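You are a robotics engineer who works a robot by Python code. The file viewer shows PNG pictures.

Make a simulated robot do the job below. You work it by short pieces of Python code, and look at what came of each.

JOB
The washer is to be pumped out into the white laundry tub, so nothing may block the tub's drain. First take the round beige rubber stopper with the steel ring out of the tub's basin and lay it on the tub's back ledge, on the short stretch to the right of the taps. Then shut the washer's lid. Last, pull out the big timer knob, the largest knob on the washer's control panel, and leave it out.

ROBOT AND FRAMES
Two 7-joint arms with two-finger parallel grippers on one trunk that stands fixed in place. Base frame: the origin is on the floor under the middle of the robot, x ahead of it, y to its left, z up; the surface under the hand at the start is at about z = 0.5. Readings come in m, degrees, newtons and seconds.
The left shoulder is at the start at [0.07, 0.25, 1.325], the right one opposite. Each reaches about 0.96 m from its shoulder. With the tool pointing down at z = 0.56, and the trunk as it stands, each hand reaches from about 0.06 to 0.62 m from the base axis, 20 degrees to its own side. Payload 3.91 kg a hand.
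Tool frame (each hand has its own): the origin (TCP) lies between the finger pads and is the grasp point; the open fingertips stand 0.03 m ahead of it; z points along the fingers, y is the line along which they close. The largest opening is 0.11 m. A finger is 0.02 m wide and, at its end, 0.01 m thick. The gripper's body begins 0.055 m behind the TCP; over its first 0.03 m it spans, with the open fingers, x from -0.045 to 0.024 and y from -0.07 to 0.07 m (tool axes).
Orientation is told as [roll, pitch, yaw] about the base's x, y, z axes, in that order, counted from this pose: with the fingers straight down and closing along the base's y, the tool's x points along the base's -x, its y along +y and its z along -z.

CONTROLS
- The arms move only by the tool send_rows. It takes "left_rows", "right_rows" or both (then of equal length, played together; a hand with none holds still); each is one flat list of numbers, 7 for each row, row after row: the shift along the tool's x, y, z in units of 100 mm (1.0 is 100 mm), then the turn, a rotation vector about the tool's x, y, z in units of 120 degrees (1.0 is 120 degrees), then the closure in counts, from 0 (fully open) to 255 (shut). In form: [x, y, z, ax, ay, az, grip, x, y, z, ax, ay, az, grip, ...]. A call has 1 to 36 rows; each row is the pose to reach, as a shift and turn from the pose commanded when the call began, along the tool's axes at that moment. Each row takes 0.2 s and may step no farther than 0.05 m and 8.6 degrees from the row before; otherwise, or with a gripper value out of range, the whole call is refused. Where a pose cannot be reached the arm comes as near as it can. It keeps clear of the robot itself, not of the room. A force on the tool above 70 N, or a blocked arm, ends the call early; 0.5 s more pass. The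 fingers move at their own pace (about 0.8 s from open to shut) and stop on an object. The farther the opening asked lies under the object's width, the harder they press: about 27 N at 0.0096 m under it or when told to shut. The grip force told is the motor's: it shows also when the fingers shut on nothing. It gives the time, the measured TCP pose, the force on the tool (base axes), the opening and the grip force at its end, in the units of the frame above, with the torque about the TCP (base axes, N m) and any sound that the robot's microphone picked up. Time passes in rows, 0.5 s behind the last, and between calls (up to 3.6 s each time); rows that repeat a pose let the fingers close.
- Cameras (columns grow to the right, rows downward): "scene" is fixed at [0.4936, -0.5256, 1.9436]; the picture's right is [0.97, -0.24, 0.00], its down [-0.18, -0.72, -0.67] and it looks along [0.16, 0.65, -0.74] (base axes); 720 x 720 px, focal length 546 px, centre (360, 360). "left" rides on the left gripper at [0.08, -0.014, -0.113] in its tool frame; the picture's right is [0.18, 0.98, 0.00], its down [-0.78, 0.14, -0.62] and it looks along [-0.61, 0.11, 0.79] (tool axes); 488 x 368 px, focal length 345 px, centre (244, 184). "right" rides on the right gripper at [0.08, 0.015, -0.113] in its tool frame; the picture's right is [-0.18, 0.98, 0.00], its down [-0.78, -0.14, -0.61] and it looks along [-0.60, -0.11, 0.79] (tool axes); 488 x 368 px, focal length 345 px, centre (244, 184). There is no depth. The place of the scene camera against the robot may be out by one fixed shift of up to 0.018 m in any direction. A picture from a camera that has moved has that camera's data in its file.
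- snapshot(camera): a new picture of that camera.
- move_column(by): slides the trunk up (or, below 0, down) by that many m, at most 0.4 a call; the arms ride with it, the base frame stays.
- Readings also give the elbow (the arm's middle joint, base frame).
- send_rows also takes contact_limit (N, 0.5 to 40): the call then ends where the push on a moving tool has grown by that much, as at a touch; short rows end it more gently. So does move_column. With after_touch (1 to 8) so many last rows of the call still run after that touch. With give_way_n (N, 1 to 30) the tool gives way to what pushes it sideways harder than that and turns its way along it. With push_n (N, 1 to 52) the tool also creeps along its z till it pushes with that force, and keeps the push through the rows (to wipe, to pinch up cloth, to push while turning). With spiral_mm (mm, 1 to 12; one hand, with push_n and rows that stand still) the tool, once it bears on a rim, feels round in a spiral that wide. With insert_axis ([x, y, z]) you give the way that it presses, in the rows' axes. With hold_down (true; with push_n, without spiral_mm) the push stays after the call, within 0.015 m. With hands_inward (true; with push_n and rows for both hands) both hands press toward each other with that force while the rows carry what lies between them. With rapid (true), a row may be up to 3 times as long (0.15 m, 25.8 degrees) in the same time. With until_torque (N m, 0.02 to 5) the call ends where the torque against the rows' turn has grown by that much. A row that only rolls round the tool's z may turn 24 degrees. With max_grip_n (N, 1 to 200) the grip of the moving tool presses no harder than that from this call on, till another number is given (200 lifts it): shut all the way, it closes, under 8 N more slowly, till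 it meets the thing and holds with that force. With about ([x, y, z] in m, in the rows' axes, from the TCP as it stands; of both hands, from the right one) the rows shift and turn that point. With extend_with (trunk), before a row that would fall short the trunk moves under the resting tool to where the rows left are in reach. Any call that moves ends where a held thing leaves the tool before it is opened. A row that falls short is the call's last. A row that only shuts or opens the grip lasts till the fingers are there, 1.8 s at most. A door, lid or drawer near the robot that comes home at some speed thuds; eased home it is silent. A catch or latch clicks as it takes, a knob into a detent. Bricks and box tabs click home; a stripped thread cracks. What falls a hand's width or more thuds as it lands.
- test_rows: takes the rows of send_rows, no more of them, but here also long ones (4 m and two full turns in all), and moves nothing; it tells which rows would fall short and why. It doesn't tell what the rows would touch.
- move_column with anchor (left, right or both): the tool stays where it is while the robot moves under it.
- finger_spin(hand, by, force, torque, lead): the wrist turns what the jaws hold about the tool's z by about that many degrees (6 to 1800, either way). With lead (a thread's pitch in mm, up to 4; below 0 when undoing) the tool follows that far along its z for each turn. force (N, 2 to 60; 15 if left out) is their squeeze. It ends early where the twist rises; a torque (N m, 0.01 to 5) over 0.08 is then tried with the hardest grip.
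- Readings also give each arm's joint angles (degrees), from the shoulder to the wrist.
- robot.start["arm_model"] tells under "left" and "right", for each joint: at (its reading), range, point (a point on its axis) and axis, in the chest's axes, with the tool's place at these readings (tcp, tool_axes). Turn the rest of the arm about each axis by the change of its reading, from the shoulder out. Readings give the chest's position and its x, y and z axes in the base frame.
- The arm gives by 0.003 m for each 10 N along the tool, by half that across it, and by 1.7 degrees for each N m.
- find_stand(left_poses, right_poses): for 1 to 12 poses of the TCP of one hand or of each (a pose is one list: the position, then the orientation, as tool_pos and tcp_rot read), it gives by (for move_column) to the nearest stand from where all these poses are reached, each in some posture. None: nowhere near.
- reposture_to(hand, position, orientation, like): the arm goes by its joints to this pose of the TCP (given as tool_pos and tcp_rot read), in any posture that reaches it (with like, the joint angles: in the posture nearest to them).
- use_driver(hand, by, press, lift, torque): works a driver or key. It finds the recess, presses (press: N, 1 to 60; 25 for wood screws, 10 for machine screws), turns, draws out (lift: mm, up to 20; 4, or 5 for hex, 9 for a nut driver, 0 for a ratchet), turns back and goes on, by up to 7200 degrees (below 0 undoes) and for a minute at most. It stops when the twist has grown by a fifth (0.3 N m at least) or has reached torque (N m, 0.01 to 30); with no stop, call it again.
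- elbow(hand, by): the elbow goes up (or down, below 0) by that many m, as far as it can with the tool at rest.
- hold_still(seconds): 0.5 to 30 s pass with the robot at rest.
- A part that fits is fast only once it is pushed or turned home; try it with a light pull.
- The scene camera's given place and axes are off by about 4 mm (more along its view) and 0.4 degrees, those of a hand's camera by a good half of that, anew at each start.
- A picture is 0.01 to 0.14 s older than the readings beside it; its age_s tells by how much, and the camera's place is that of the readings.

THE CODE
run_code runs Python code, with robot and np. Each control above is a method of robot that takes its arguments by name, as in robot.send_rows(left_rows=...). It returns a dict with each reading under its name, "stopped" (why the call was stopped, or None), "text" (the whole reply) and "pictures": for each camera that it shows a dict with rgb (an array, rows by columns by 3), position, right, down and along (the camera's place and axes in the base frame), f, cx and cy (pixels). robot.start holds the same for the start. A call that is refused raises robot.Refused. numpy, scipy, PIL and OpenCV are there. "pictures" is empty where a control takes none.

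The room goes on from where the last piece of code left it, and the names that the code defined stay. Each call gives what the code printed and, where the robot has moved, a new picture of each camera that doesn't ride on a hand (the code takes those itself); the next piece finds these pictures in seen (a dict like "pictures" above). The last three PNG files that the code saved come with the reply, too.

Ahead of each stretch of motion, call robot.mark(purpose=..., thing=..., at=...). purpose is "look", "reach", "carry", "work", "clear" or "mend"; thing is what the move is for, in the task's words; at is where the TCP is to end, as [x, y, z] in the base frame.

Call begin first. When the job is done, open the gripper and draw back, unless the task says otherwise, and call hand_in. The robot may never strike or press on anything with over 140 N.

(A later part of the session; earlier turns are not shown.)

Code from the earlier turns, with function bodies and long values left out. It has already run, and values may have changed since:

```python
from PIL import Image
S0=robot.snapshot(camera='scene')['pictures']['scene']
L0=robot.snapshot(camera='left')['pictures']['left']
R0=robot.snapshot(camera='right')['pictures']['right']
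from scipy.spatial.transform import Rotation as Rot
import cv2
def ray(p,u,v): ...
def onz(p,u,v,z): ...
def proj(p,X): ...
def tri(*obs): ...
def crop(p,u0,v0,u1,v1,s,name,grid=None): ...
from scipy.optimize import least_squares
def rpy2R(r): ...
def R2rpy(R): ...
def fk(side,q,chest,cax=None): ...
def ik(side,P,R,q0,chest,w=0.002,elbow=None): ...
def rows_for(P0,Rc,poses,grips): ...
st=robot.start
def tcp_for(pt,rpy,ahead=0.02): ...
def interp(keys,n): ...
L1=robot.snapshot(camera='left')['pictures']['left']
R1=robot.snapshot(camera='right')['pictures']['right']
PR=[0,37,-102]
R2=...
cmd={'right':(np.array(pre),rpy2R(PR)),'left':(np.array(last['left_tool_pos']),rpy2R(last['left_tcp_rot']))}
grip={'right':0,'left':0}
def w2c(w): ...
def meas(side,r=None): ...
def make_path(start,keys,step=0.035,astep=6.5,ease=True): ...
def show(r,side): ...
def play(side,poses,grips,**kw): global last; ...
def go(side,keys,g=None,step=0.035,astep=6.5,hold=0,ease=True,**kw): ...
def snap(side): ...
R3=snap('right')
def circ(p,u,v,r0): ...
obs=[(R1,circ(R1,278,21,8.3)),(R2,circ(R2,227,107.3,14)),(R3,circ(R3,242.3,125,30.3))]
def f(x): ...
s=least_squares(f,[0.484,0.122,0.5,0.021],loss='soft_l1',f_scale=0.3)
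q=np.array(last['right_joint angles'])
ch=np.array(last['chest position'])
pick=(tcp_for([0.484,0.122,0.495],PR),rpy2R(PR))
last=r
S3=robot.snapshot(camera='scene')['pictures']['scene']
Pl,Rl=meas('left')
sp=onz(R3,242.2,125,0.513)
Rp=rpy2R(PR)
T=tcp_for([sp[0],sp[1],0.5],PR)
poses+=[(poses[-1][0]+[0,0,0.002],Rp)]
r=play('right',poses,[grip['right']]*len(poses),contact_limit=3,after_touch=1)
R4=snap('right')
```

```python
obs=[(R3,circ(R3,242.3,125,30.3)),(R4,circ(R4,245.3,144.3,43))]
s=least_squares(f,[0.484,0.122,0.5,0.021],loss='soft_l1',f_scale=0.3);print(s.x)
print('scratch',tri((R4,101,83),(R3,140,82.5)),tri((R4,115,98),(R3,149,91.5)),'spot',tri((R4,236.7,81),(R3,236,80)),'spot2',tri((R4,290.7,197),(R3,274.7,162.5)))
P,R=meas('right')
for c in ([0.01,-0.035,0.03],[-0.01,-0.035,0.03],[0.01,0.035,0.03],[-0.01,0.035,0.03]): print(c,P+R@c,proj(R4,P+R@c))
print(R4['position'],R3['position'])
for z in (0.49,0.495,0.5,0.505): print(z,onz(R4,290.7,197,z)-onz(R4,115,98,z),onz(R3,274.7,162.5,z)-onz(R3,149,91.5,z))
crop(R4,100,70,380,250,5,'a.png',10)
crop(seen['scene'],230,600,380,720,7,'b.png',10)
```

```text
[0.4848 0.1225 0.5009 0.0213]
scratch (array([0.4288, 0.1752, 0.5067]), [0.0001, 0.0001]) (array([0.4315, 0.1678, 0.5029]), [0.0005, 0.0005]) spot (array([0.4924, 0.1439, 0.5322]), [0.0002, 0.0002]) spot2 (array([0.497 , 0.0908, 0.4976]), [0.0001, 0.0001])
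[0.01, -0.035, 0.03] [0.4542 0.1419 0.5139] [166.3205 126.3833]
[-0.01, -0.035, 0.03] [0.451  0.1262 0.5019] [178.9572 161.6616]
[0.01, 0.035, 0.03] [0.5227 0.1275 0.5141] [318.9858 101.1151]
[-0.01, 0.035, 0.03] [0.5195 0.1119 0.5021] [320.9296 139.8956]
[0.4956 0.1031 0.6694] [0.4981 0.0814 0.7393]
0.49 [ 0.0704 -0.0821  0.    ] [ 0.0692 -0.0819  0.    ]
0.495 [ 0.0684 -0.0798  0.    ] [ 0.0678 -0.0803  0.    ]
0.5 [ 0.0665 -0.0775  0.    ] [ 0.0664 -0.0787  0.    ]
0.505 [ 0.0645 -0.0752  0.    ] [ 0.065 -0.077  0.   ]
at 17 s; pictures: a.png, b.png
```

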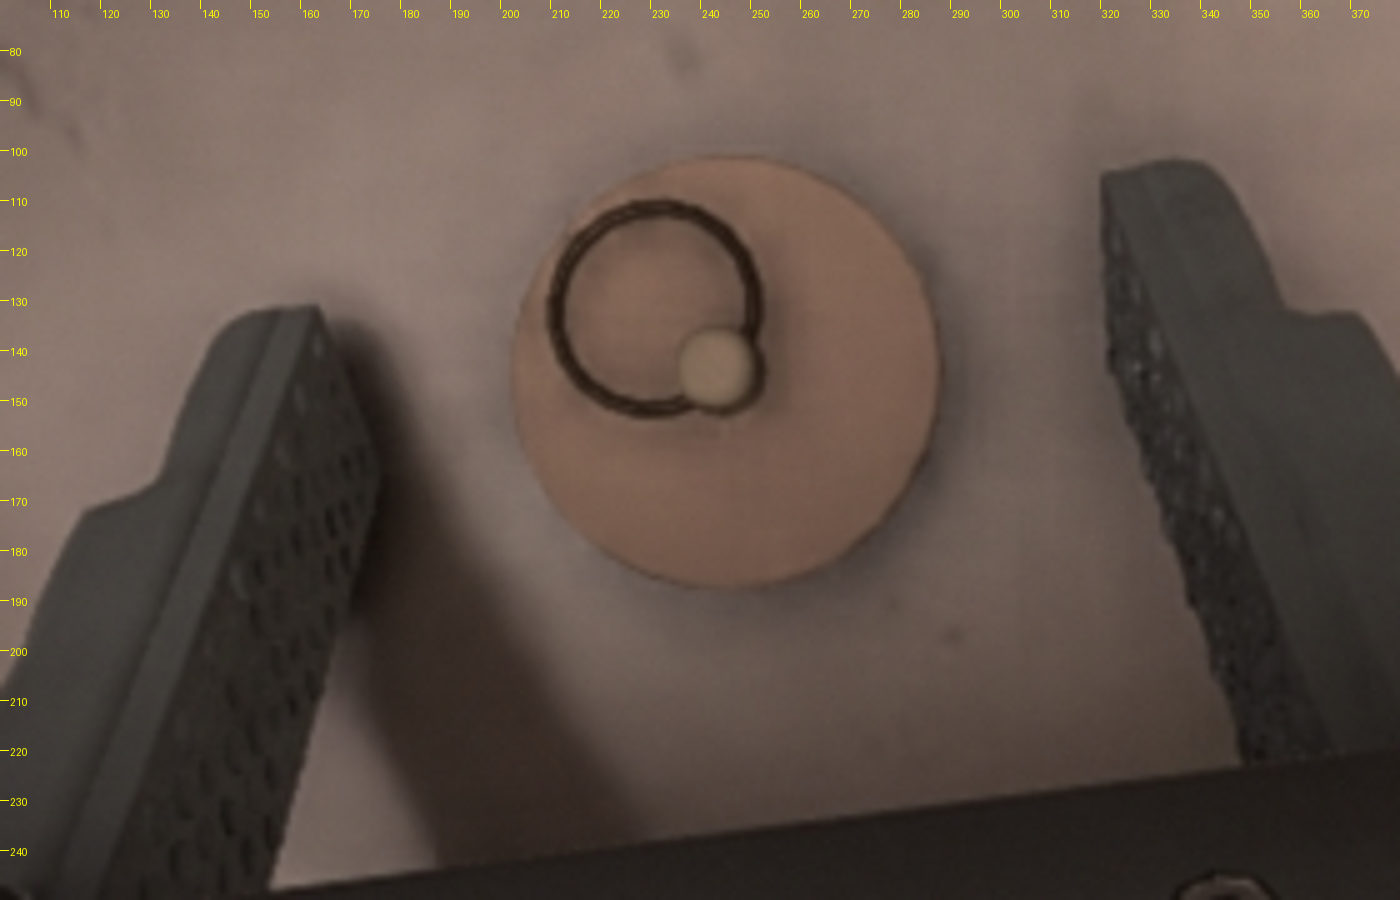

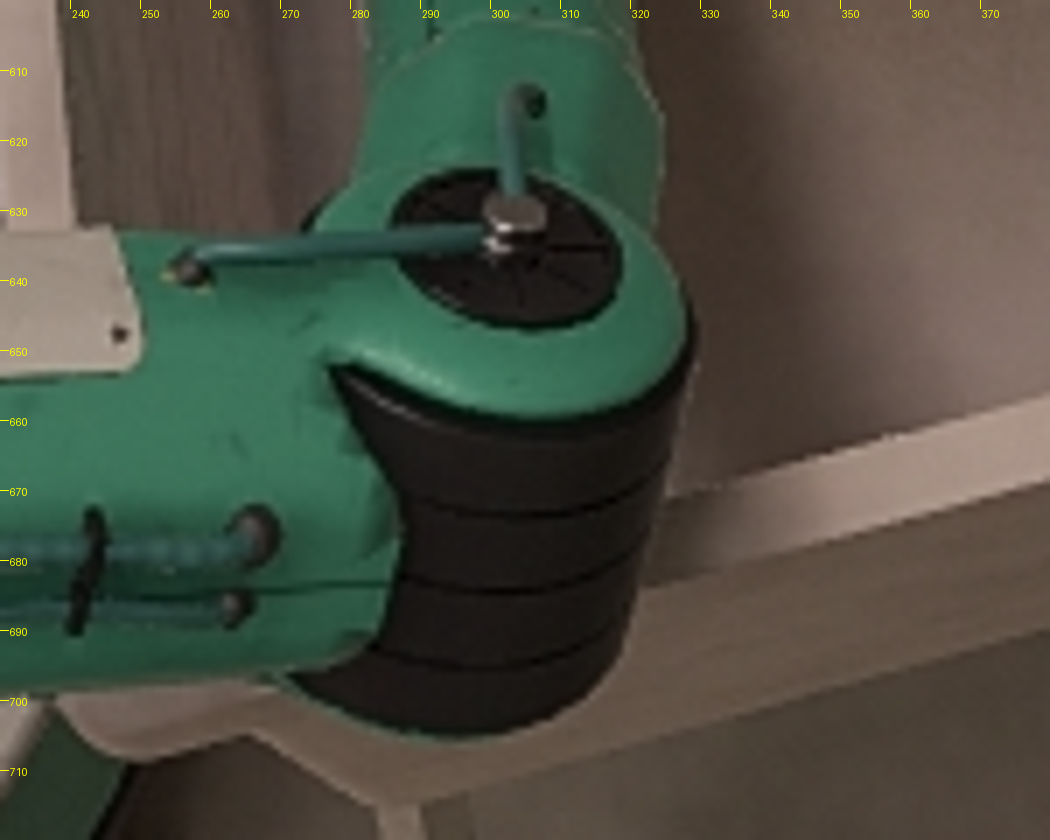

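```python
from scipy.ndimage import map_coordinates as mc, gaussian_filter as gf
def ortho(p,c,z,half,res=0.0004):
    xs=np.arange(-half,half,res)
    X,Y=np.meshgrid(xs+c[0],xs+c[1]);D=np.stack([X,Y,np.full_like(X,z)],-1)-p['position']
    zz=D@p['along'];u=p['cx']+p['f']*(D@p['right'])/zz;v=p['cy']+p['f']*(D@p['down'])/zz
    return mc(np.log(p['rgb'].astype(float).sum(2)+1),[v-.5,u-.5],order=1)
def sweep(pa,pb,uv,half,s1=1.5,s2=10):
    out=[]
    zs=np.arange(0.47,0.53,0.0005)
    for z in zs:
        c=onz(pa,*uv,z);a=ortho(pa,c,z,half);b=ortho(pb,c,z,half)
        a=gf(a,s1)-gf(a,s2);b=gf(b,s1)-gf(b,s2)
        out.append(np.corrcoef(a.ravel(),b.ravel())[0,1])
    i=np.argmax(out);return onz(pa,*uv,zs[i]),round(out[i],3)
print('scratch',sweep(R4,R3,(106,84),0.016),sweep(R4,R2,(106,84),0.016,3,15))
print('spot2',sweep(R4,R3,(291,200),0.005))
print('floor edge',sweep(R4,R3,(70,40),0.012),sweep(R4,R2,(70,40),0.012))
print('floor edge2',sweep(R4,R3,(22,210),0.008),sweep(R4,R2,(22,210),0.008))
print('ring',sweep(R4,R3,(231,131),0.012),sweep(R4,R2,(231,131),0.012),sweep(R4,R1,(231,131),0.012,4,15))
print('stopper',sweep(R4,R3,(245,144),0.025),sweep(R4,R2,(245,144),0.025))
S0c=dict(S0);S0c['position']=S0['position']-S0['right']*0.0098+S0['down']*0.004
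print('scene',tri((S0c,304.5,537),(R4,245.3,144.3)),tri((S0c,281,523.7),(R4,102,84)),tri((S0c,358.7,583),(R2,338.7,179)),tri((S0c,302.5,534.4),(R4,231,131.5)))
def enh(p,box,s,name):
    a=p['rgb'][box[1]:box[3],box[0]:box[2]].astype(float);a=(a-np.percentile(a,1))/(np.percentile(a,99.5)-np.percentile(a,1))
    Image.fromarray((np.clip(a,0,1)*255).astype(np.uint8)).resize(((box[2]-box[0])*s,(box[3]-box[1])*s),Image.BICUBIC).save(name)
enh(S0,(270,510,330,560),16,'a.png');enh(R2,(200,80,260,135),16,'b.png');enh(R1,(255,0,305,45),16,'c.png')
```

```text
scratch (array([0.4294, 0.1758, 0.5025]), np.float64(0.911)) (array([0.4282, 0.1771, 0.4995]), np.float64(0.77))
spot2 (array([0.4965, 0.0892, 0.4965]), np.float64(0.909))
floor edge (array([0.4206, 0.202 , 0.505 ]), np.float64(0.973)) (array([0.4242, 0.1972, 0.513 ]), np.float64(0.917))
floor edge2 (array([0.3667, 0.131 , 0.5065]), np.float64(0.968)) (array([0.3659, 0.1311, 0.5055]), np.float64(0.829))
ring (array([0.4814, 0.1297, 0.5105]), np.float64(0.975)) (array([0.4805, 0.1314, 0.5005]), np.float64(0.8)) (array([0.481 , 0.1305, 0.506 ]), np.float64(0.625))
stopper (array([0.4852, 0.1223, 0.5065]), np.float64(0.933)) (array([0.4848, 0.1229, 0.501 ]), np.float64(0.775))
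scene (array([0.4865, 0.1203, 0.5216]), [0.0003, 0.0003]) (array([0.4306, 0.175 , 0.5121]), [0.0025, 0.0025]) (array([ 0.5997, -0.031 ,  0.5135]), [0.0014, 0.0014]) (array([0.4828, 0.127 , 0.5254]), [0.0001, 0.0001])
at 17 s; pictures: a.png, b.png, c.png
```

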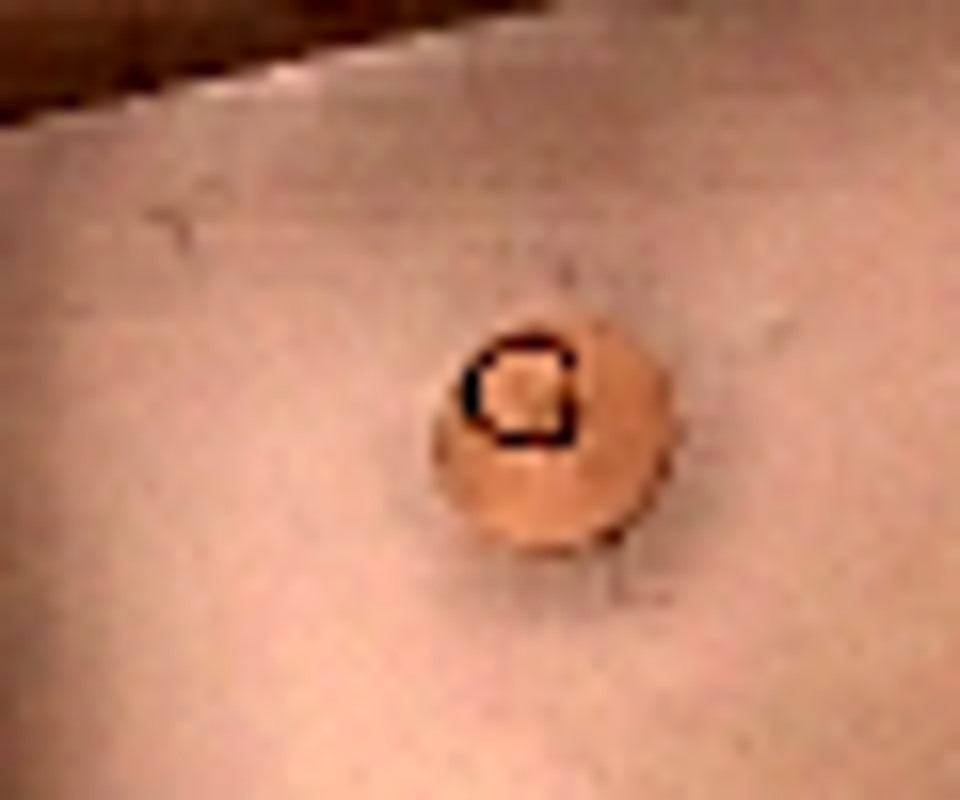

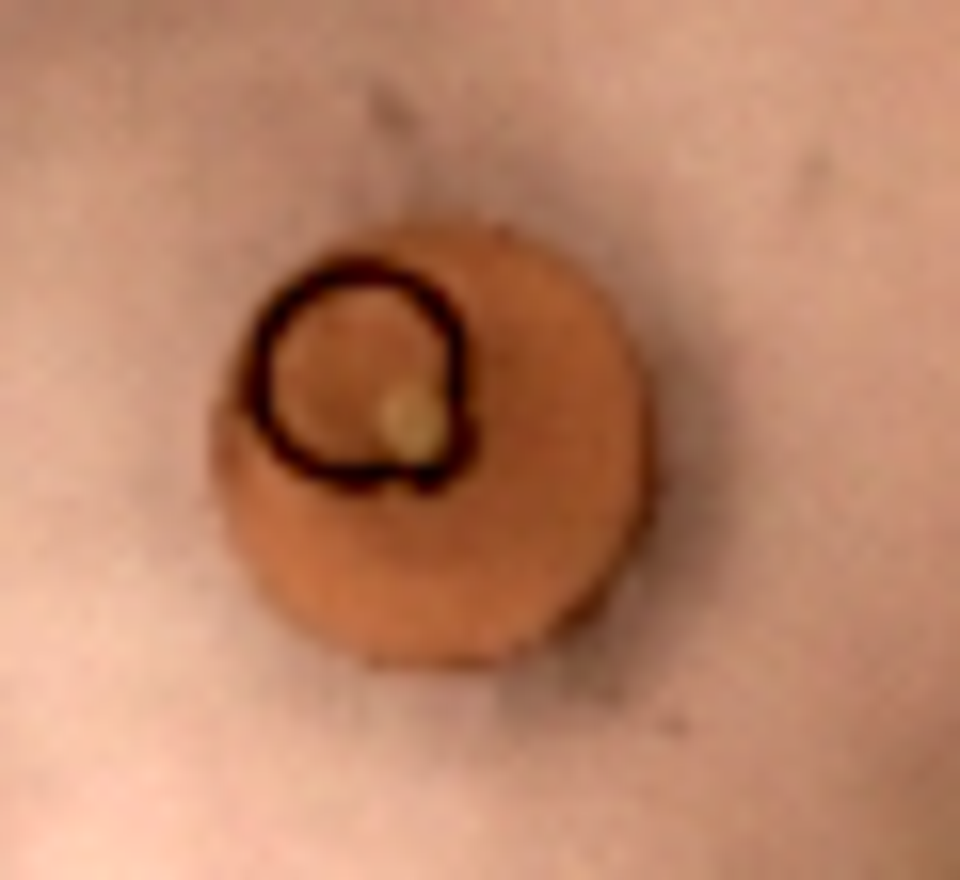

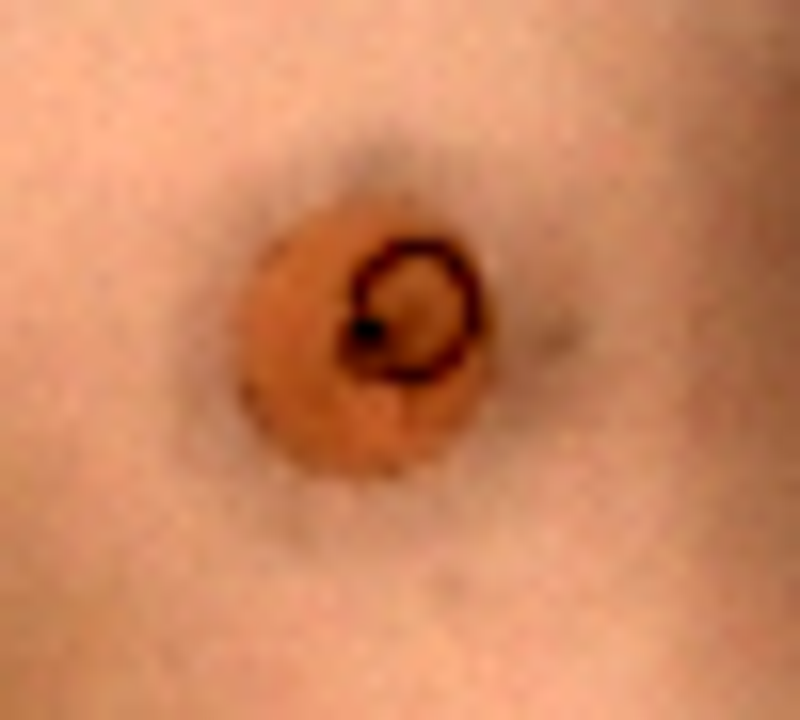

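```python
P,R=cmd['right']
h=np.array([0.203,0.979,0])
T=P+h*0.002+[0,0,-0.001]
r=play('right',[(T,R)]*3,[w2c(0.06),255,255],max_grip_n=16)
R5=snap('right');crop(R5,100,70,380,250,5,'a.png',10)
```

```text
stopped: None
  tool_pos [0.4828, 0.1107, 0.5322]
  tcp_rot [-0.1, 36.9, -101.9]
  contact_force [-1.6, -0.7, 0.9]
  moment [0.0, 0.01, -0.01]
  grip_width 0.0393
  grip_force 14.3
  joint angles [66.8, 6.7, -126.0, 79.7, -135.9, 15.1, 31.9]
  elbow [0.4318, -0.2789, 0.9256]
  chest [0.0032, 0.0011, 1.0948] clock 19.3
  >> right joints allow a turn about the tool's z of: [220.0, -240.0]
at 19 s; pictures: scene, a.png
```

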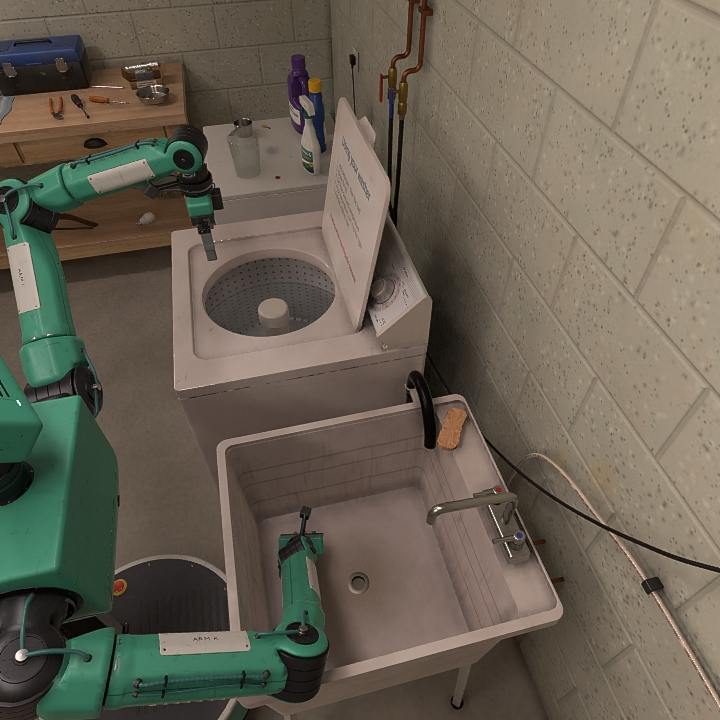

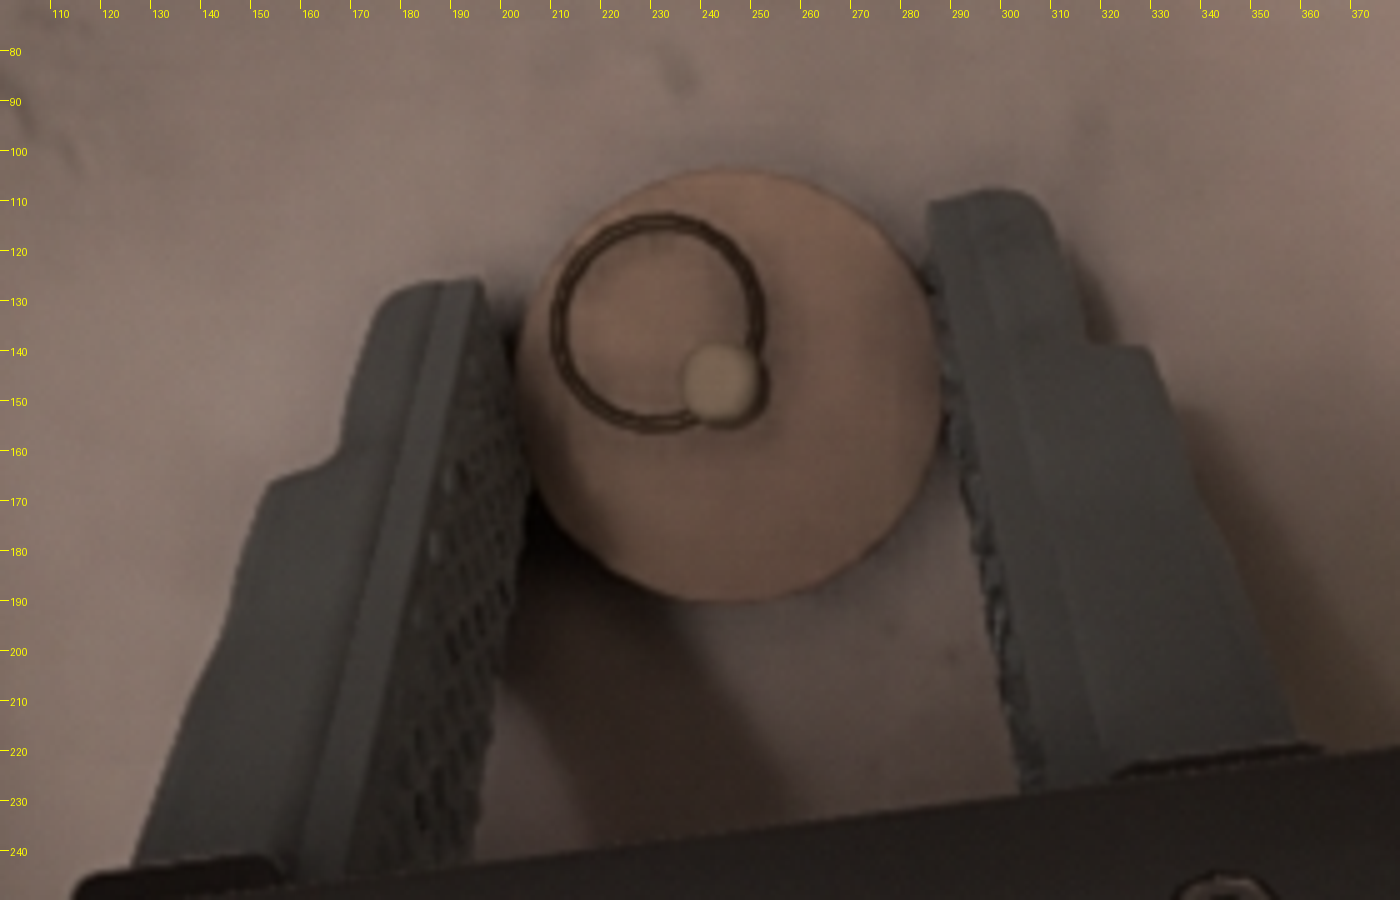

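```python
PL=[0,37,-157]
hover=tcp_for([0.885,-0.24,0.90],PL)
keys=[([0.487,0.108,0.63],rpy2R([0,37,-104])),([0.52,0.02,0.84],rpy2R([0,37,-122])),([0.60,-0.17,0.94],rpy2R([0,37,-145])),([0.73,-0.25,0.945],rpy2R(PL)),(hover,rpy2R(PL))]
poses=make_path(cmd['right'],keys,step=0.032)
print(len(poses),np.array([p for p,_ in poses]).round(3))
t=robot.test_rows(right_rows=rows_for(*cmd['right'],poses+[(tcp_for([0.90,-0.238,0.852],PL),rpy2R(PL))],[255]*(len(poses)+1)));print(t['text'])
if 'every row' in t['text']:
    robot.mark(purpose='carry',thing='rubber stopper',at=[0.885,-0.243,0.872])
    r=play('right',poses,[255]*len(poses))
    R6=snap('right');crop(R6,0,0,488,368,3,'a.png',20)
    S6=snap('scene');crop(S6,440,460,590,650,7,'b.png',10)
```

```text
28 [[ 0.484  0.111  0.547]
 [ 0.485  0.111  0.579]
 [ 0.486  0.11   0.61 ]
 [ 0.488  0.107  0.642]
 [ 0.491  0.101  0.674]
 [ 0.494  0.094  0.705]
 [ 0.499  0.084  0.736]
 [ 0.504  0.071  0.766]
 [ 0.509  0.056  0.794]
 [ 0.515  0.038  0.82 ]
 [ 0.521  0.017  0.843]
 [ 0.527 -0.007  0.864]
 [ 0.534 -0.033  0.883]
 [ 0.542 -0.06   0.899]
 [ 0.553 -0.088  0.912]
 [ 0.565 -0.116  0.924]
 [ 0.58  -0.143  0.933]
 [ 0.599 -0.168  0.94 ]
 [ 0.621 -0.192  0.944]
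 [ 0.646 -0.212  0.947]
 [ 0.674 -0.229  0.948]
 [ 0.703 -0.242  0.947]
 [ 0.734 -0.251  0.945]
 [ 0.765 -0.255  0.94 ]
 [ 0.796 -0.254  0.934]
 [ 0.827 -0.252  0.927]
 [ 0.858 -0.247  0.92 ]
 [ 0.874 -0.245  0.916]]
every row is in reach
stopped: None
  tool_pos [0.8742, -0.2477, 0.9131]
  tcp_rot [-0.4, 37.1, -157.3]
  contact_force [-1.2, 0.0, 0.0]
  moment [0.01, 0.0, -0.01]
  grip_width 0.0389
  grip_force 14.2
  joint angles [94.5, 30.3, -104.8, 57.1, -81.8, 44.3, 3.6]
  elbow [0.4233, -0.4315, 1.1172]
  chest [0.0039, 0.0011, 1.0937] clock 25.4
  >> right joints allow a turn about the tool's z of: [170.0, -170.0]
at 25 s; pictures: scene, a.png, b.png
```

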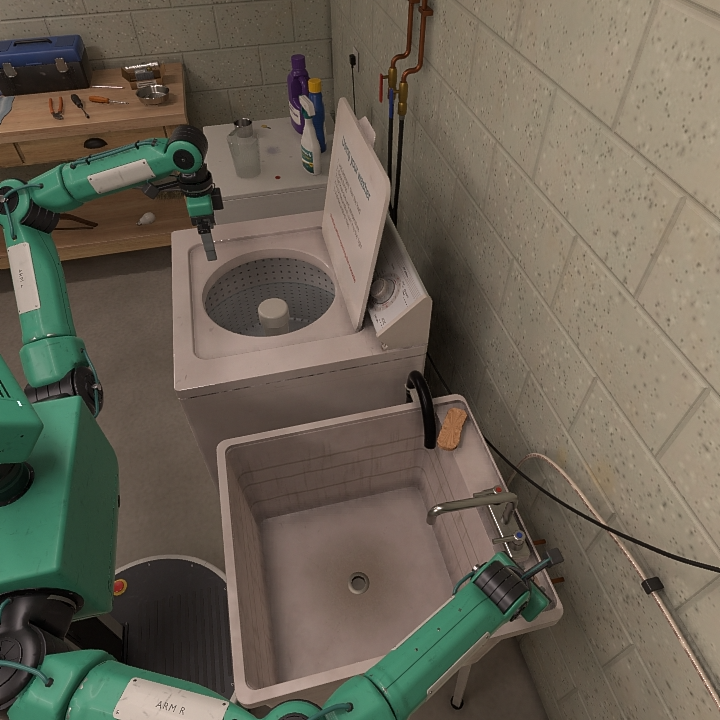

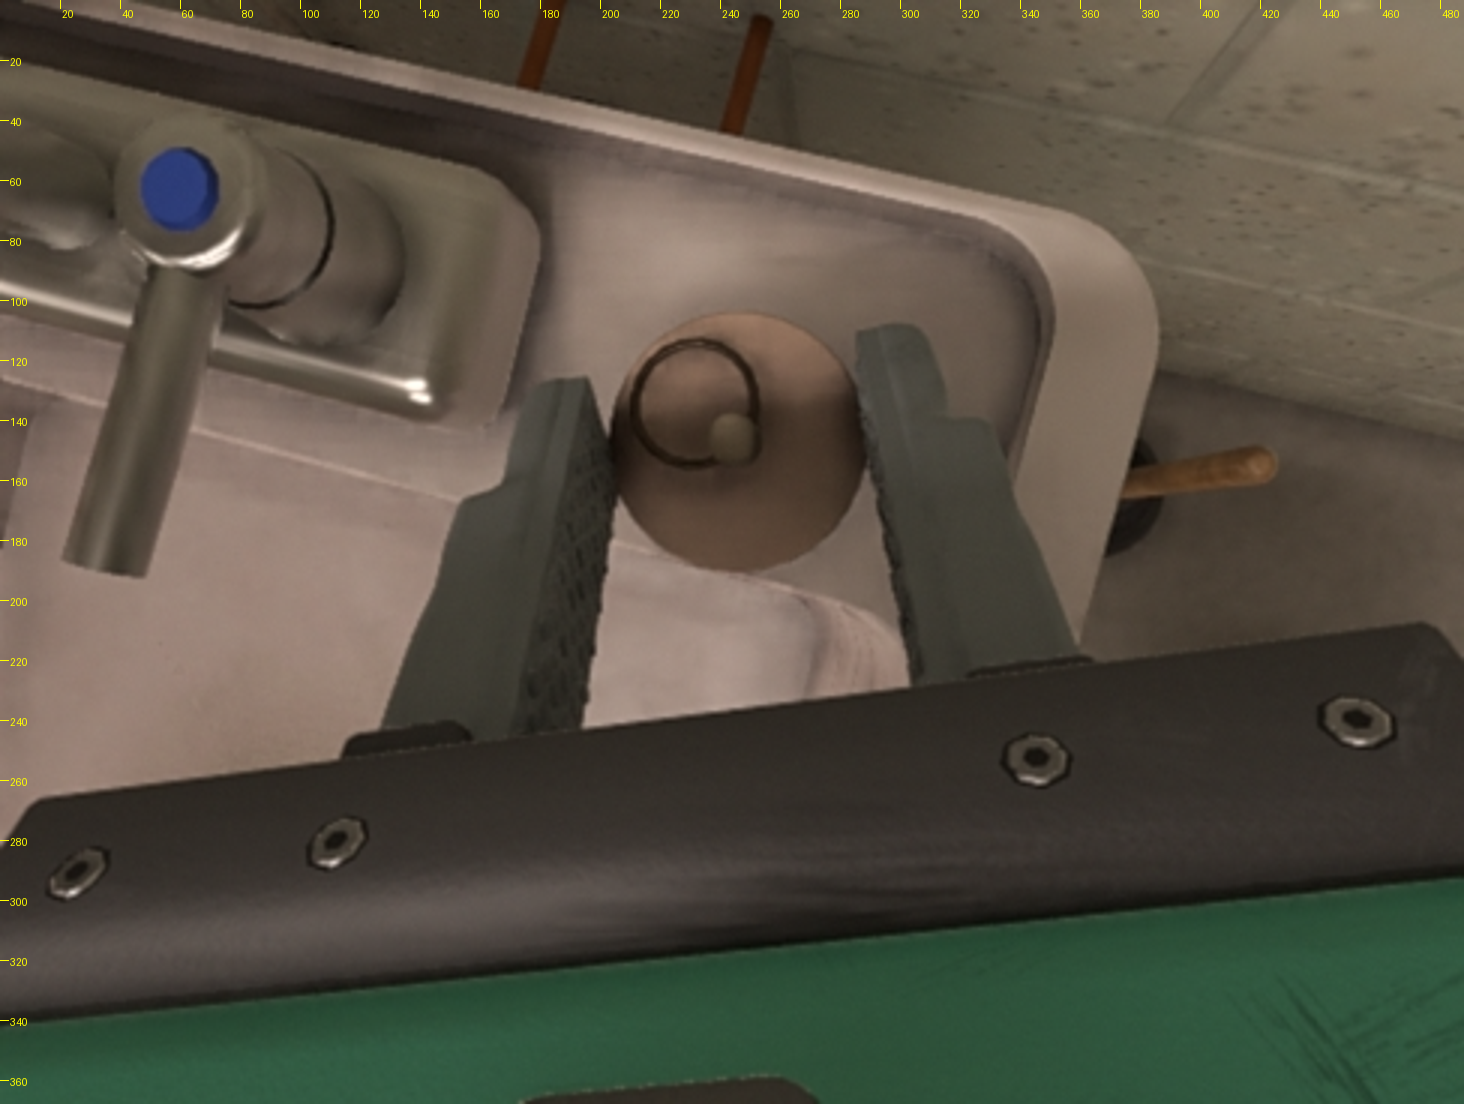

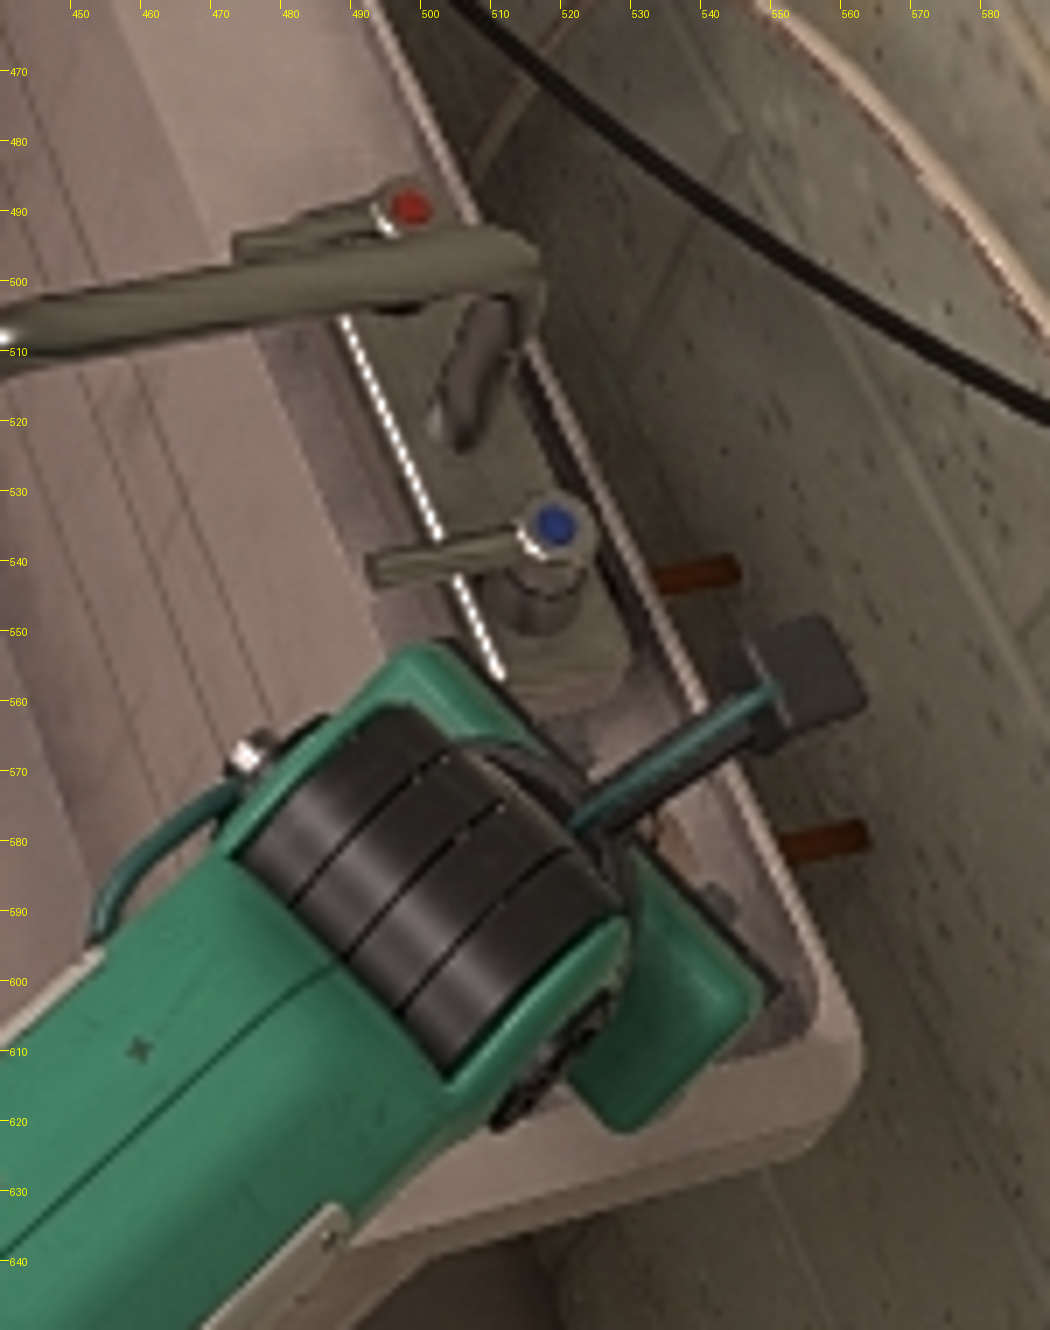

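```python
print('blue',tri((R6,59.5,62.5),(R0,202.7,204.4)),tri((R6,59.5,62.5),(S0c,519.3,535)))
print('tapbase',tri((R6,165,141),(R0,195.5,186.3)),tri((R6,165,141),(S0c,509,564)))
print('corner',tri((R6,343,82),(R0,168.5,204.3)),tri((R6,343,82),(S0c,556,607)))
for z in (0.835,0.845):
    print(z,[onz(R6,u,v,z)[:2] for u,v in [(150,166),(250,191),(220,62),(175,110),(343,130)]])
print('lever',onz(R6,48,192,0.91),onz(R6,70,110,0.91))
P,R=meas('right');sc=onz(R6,245.7,147,P[2]-0.025);print(sc,sc-P)
```

```text
blue (array([ 0.8961, -0.1615,  0.9159]), [0.0004, 0.0004]) (array([ 0.8988, -0.152 ,  0.9043]), [0.0013, 0.0013])
tapbase (array([ 0.8774, -0.1872,  0.8471]), [0.0018, 0.0018]) (array([ 0.8767, -0.1845,  0.8449]), [0.0031, 0.0031])
corner (array([ 0.9305, -0.2841,  0.8543]), [0.0033, 0.0033]) (array([ 0.9317, -0.2811,  0.8485]), [0.0024, 0.0024])
0.835 [array([ 0.8583, -0.1785]), array([ 0.8596, -0.2455]), array([ 0.9332, -0.2064]), array([ 0.8972, -0.1856]), array([ 0.9102, -0.2908])]
0.845 [array([ 0.859 , -0.1824]), array([ 0.8603, -0.2464]), array([ 0.9304, -0.209 ]), array([ 0.8961, -0.1892]), array([ 0.9085, -0.2895])]
lever [ 0.8409 -0.1658  0.91  ] [ 0.878  -0.1671  0.91  ]
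[ 0.8827 -0.2426  0.8881] [ 0.0085  0.0051 -0.025 ]
at 25 s; pictures: none, as the robot has not moved
```

```python
Rl_=rpy2R(PL)
robot.mark(purpose='carry',thing='rubber stopper',at=[0.886,-0.245,0.874])
poses=make_path(cmd['right'],[([0.883,-0.2435,0.901],Rl_),([0.8865,-0.243,0.886],Rl_)],step=0.008)
poses+=[(np.array([0.8865,-0.243,z]),Rl_) for z in np.arange(0.8845,0.855,-0.0015)]
poses+=[(poses[-1][0]+[0,0,0.001],Rl_)]
r=play('right',poses,[255]*len(poses),contact_limit=2.5,after_touch=1)
R7=snap('right');crop(R7,0,0,488,368,3,'a.png',20)
```

```text
(resynced)
stopped: None
  tool_pos [0.8853, -0.2467, 0.8734]
  tcp_rot [-0.4, 37.1, -157.1]
  contact_force [-0.1, 0.0, -0.1]
  moment [-0.02, 0.01, -0.02]
  grip_width 0.0389
  grip_force 14.9
  joint angles [90.2, 27.4, -103.7, 51.2, -80.9, 42.2, -0.1]
  elbow [0.4326, -0.4185, 1.0917]
  chest [0.004, 0.0011, 1.0937] clock 29.8
  >> right joints allow a turn about the tool's z of: [190.0, -170.0]
  >> a touch in row 16; it went on from row 27
at 30 s; pictures: scene, a.png
```

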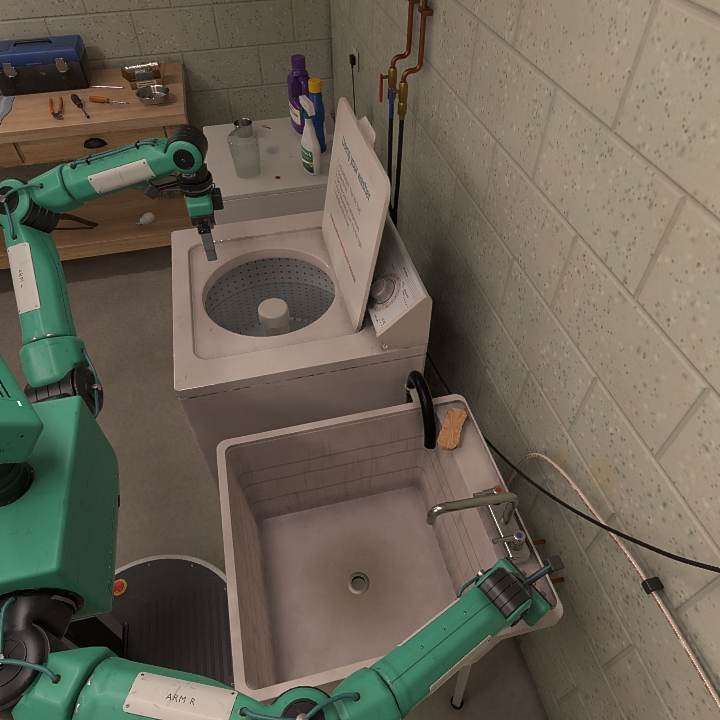

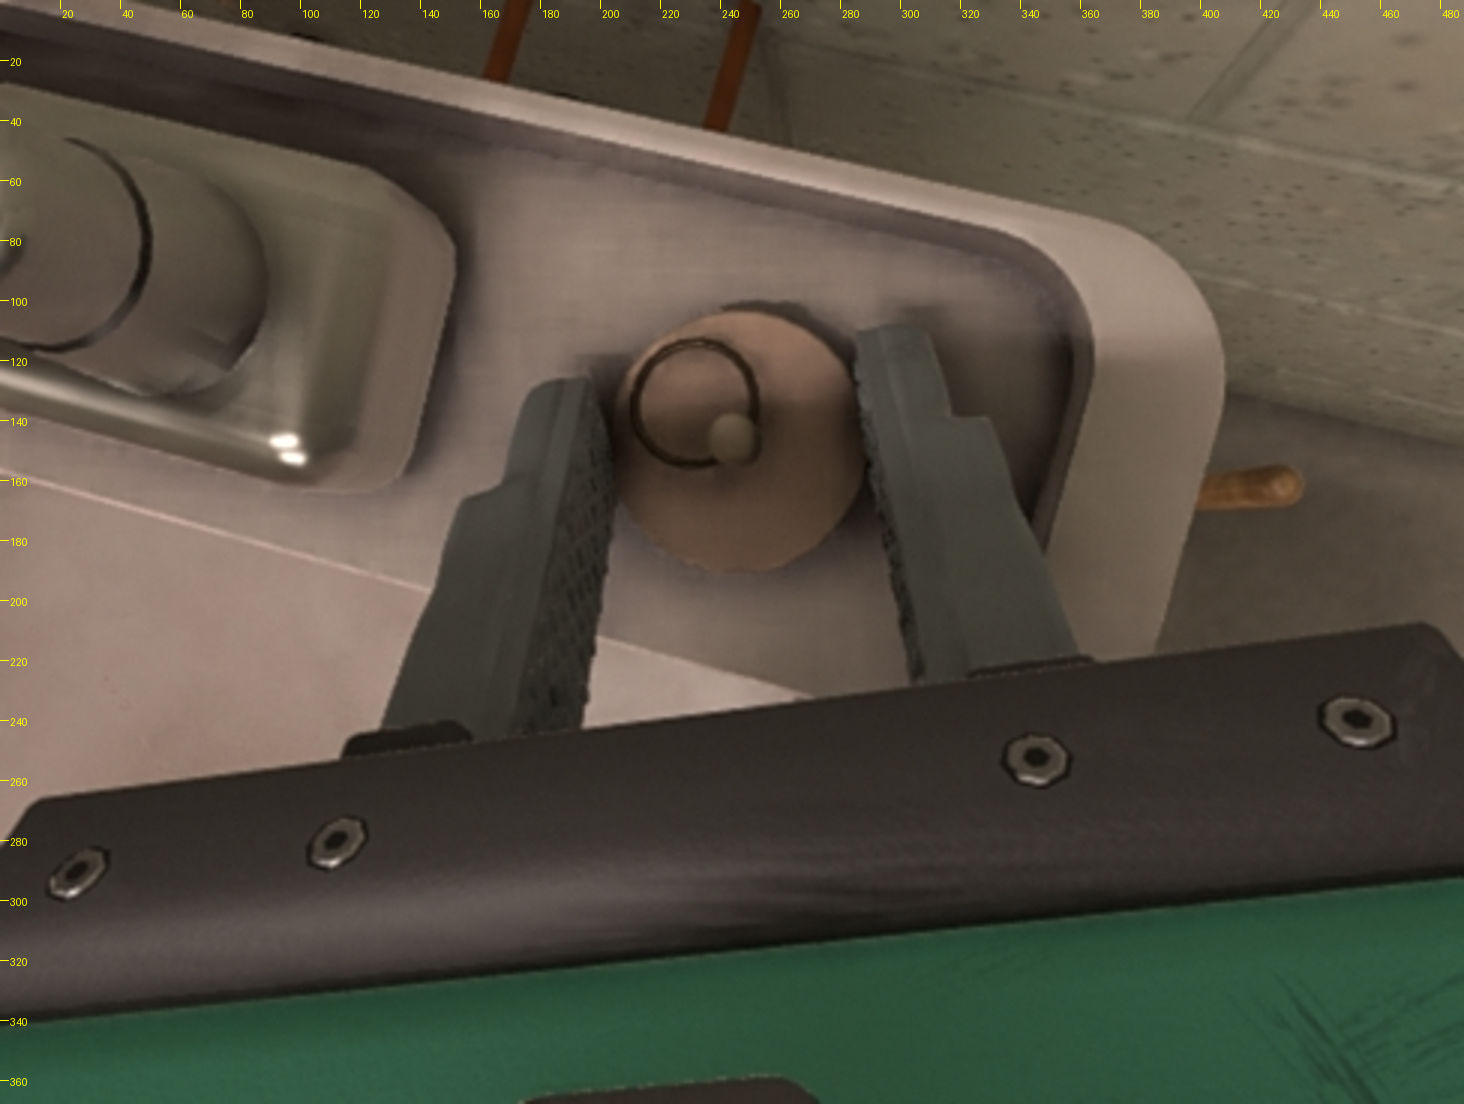

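```python
Pl0,Rl0=np.array(st['left_tool_pos']),rpy2R(st['left_tcp_rot'])
crop(S0,150,100,220,175,12,'c.png',10)
known=[(Pl+Rl@[0,-0.064,0.029],(212.5,260.3)),(Pl0+Rl0@[0,-0.064,0.029],(186.8,159.5)),([0.8961,-0.1615,0.9159],(519.3,535)),([0.485,0.1222,0.508],(304.7,537)),([0.6015,-0.0325,0.492],(358.7,583)),([0.4294,0.1758,0.5025],(281,523.7)),(onz(R6,165,141,0.843),(509,564))]
def camx(x):
    c=dict(S0);Rr=Rot.from_rotvec(x[3:]).as_matrix()
    c['position']=S0['position']+x[:3]
    for k in ('right','down','along'): c[k]=Rr@S0[k]
    return c
def fr(x):
    c=camx(x);return np.concatenate([(proj(c,X)-uv)/0.7 for X,uv in known]+[x[:3]/0.012,x[3:]/np.radians(0.4)])
s=least_squares(fr,np.zeros(6));print(s.x[:3],np.degrees(s.x[3:]),s.fun)
SC=camx(s.x)
def ony(p,u,v,y):
    o,d=ray(p,u,v); return o+d*(y-o[1])/d[1]
print('well corner',tri((L0,193,137),(L1,178,204),(R0,437,114.5)),tri((SC,356,332),(L0,193,137),(L1,178,204),(R0,437,114.5)))
print('agit',tri((SC,273,309),(L0,322,50),(L1,347,94)))
crop(S0,325,85,405,215,10,'a.png',10);crop(S0,340,255,440,365,10,'b.png',10)
```

```text
[-0.0118 -0.0029  0.0055] [-0.2411  0.1128 -0.2125] [-0.3034 -0.4992  0.1437  0.0232  0.3859 -0.1505 -0.4425 -0.8863  0.6505
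  1.1375  0.8255  0.3534 -1.1546  0.1239 -0.9834 -0.242   0.4552 -0.6026
  0.2821 -0.5312]
well corner (array([0.7235, 0.4686, 0.9111]), [0.0023, 0.0012, 0.0023]) (array([0.7209, 0.4679, 0.9123]), [0.0046, 0.0036, 0.0025, 0.0008])
agit (array([0.5185, 0.7206, 0.8093]), [0.0009, 0.0014, 0.0022])
at 30 s; pictures: c.png, a.png, b.png
```

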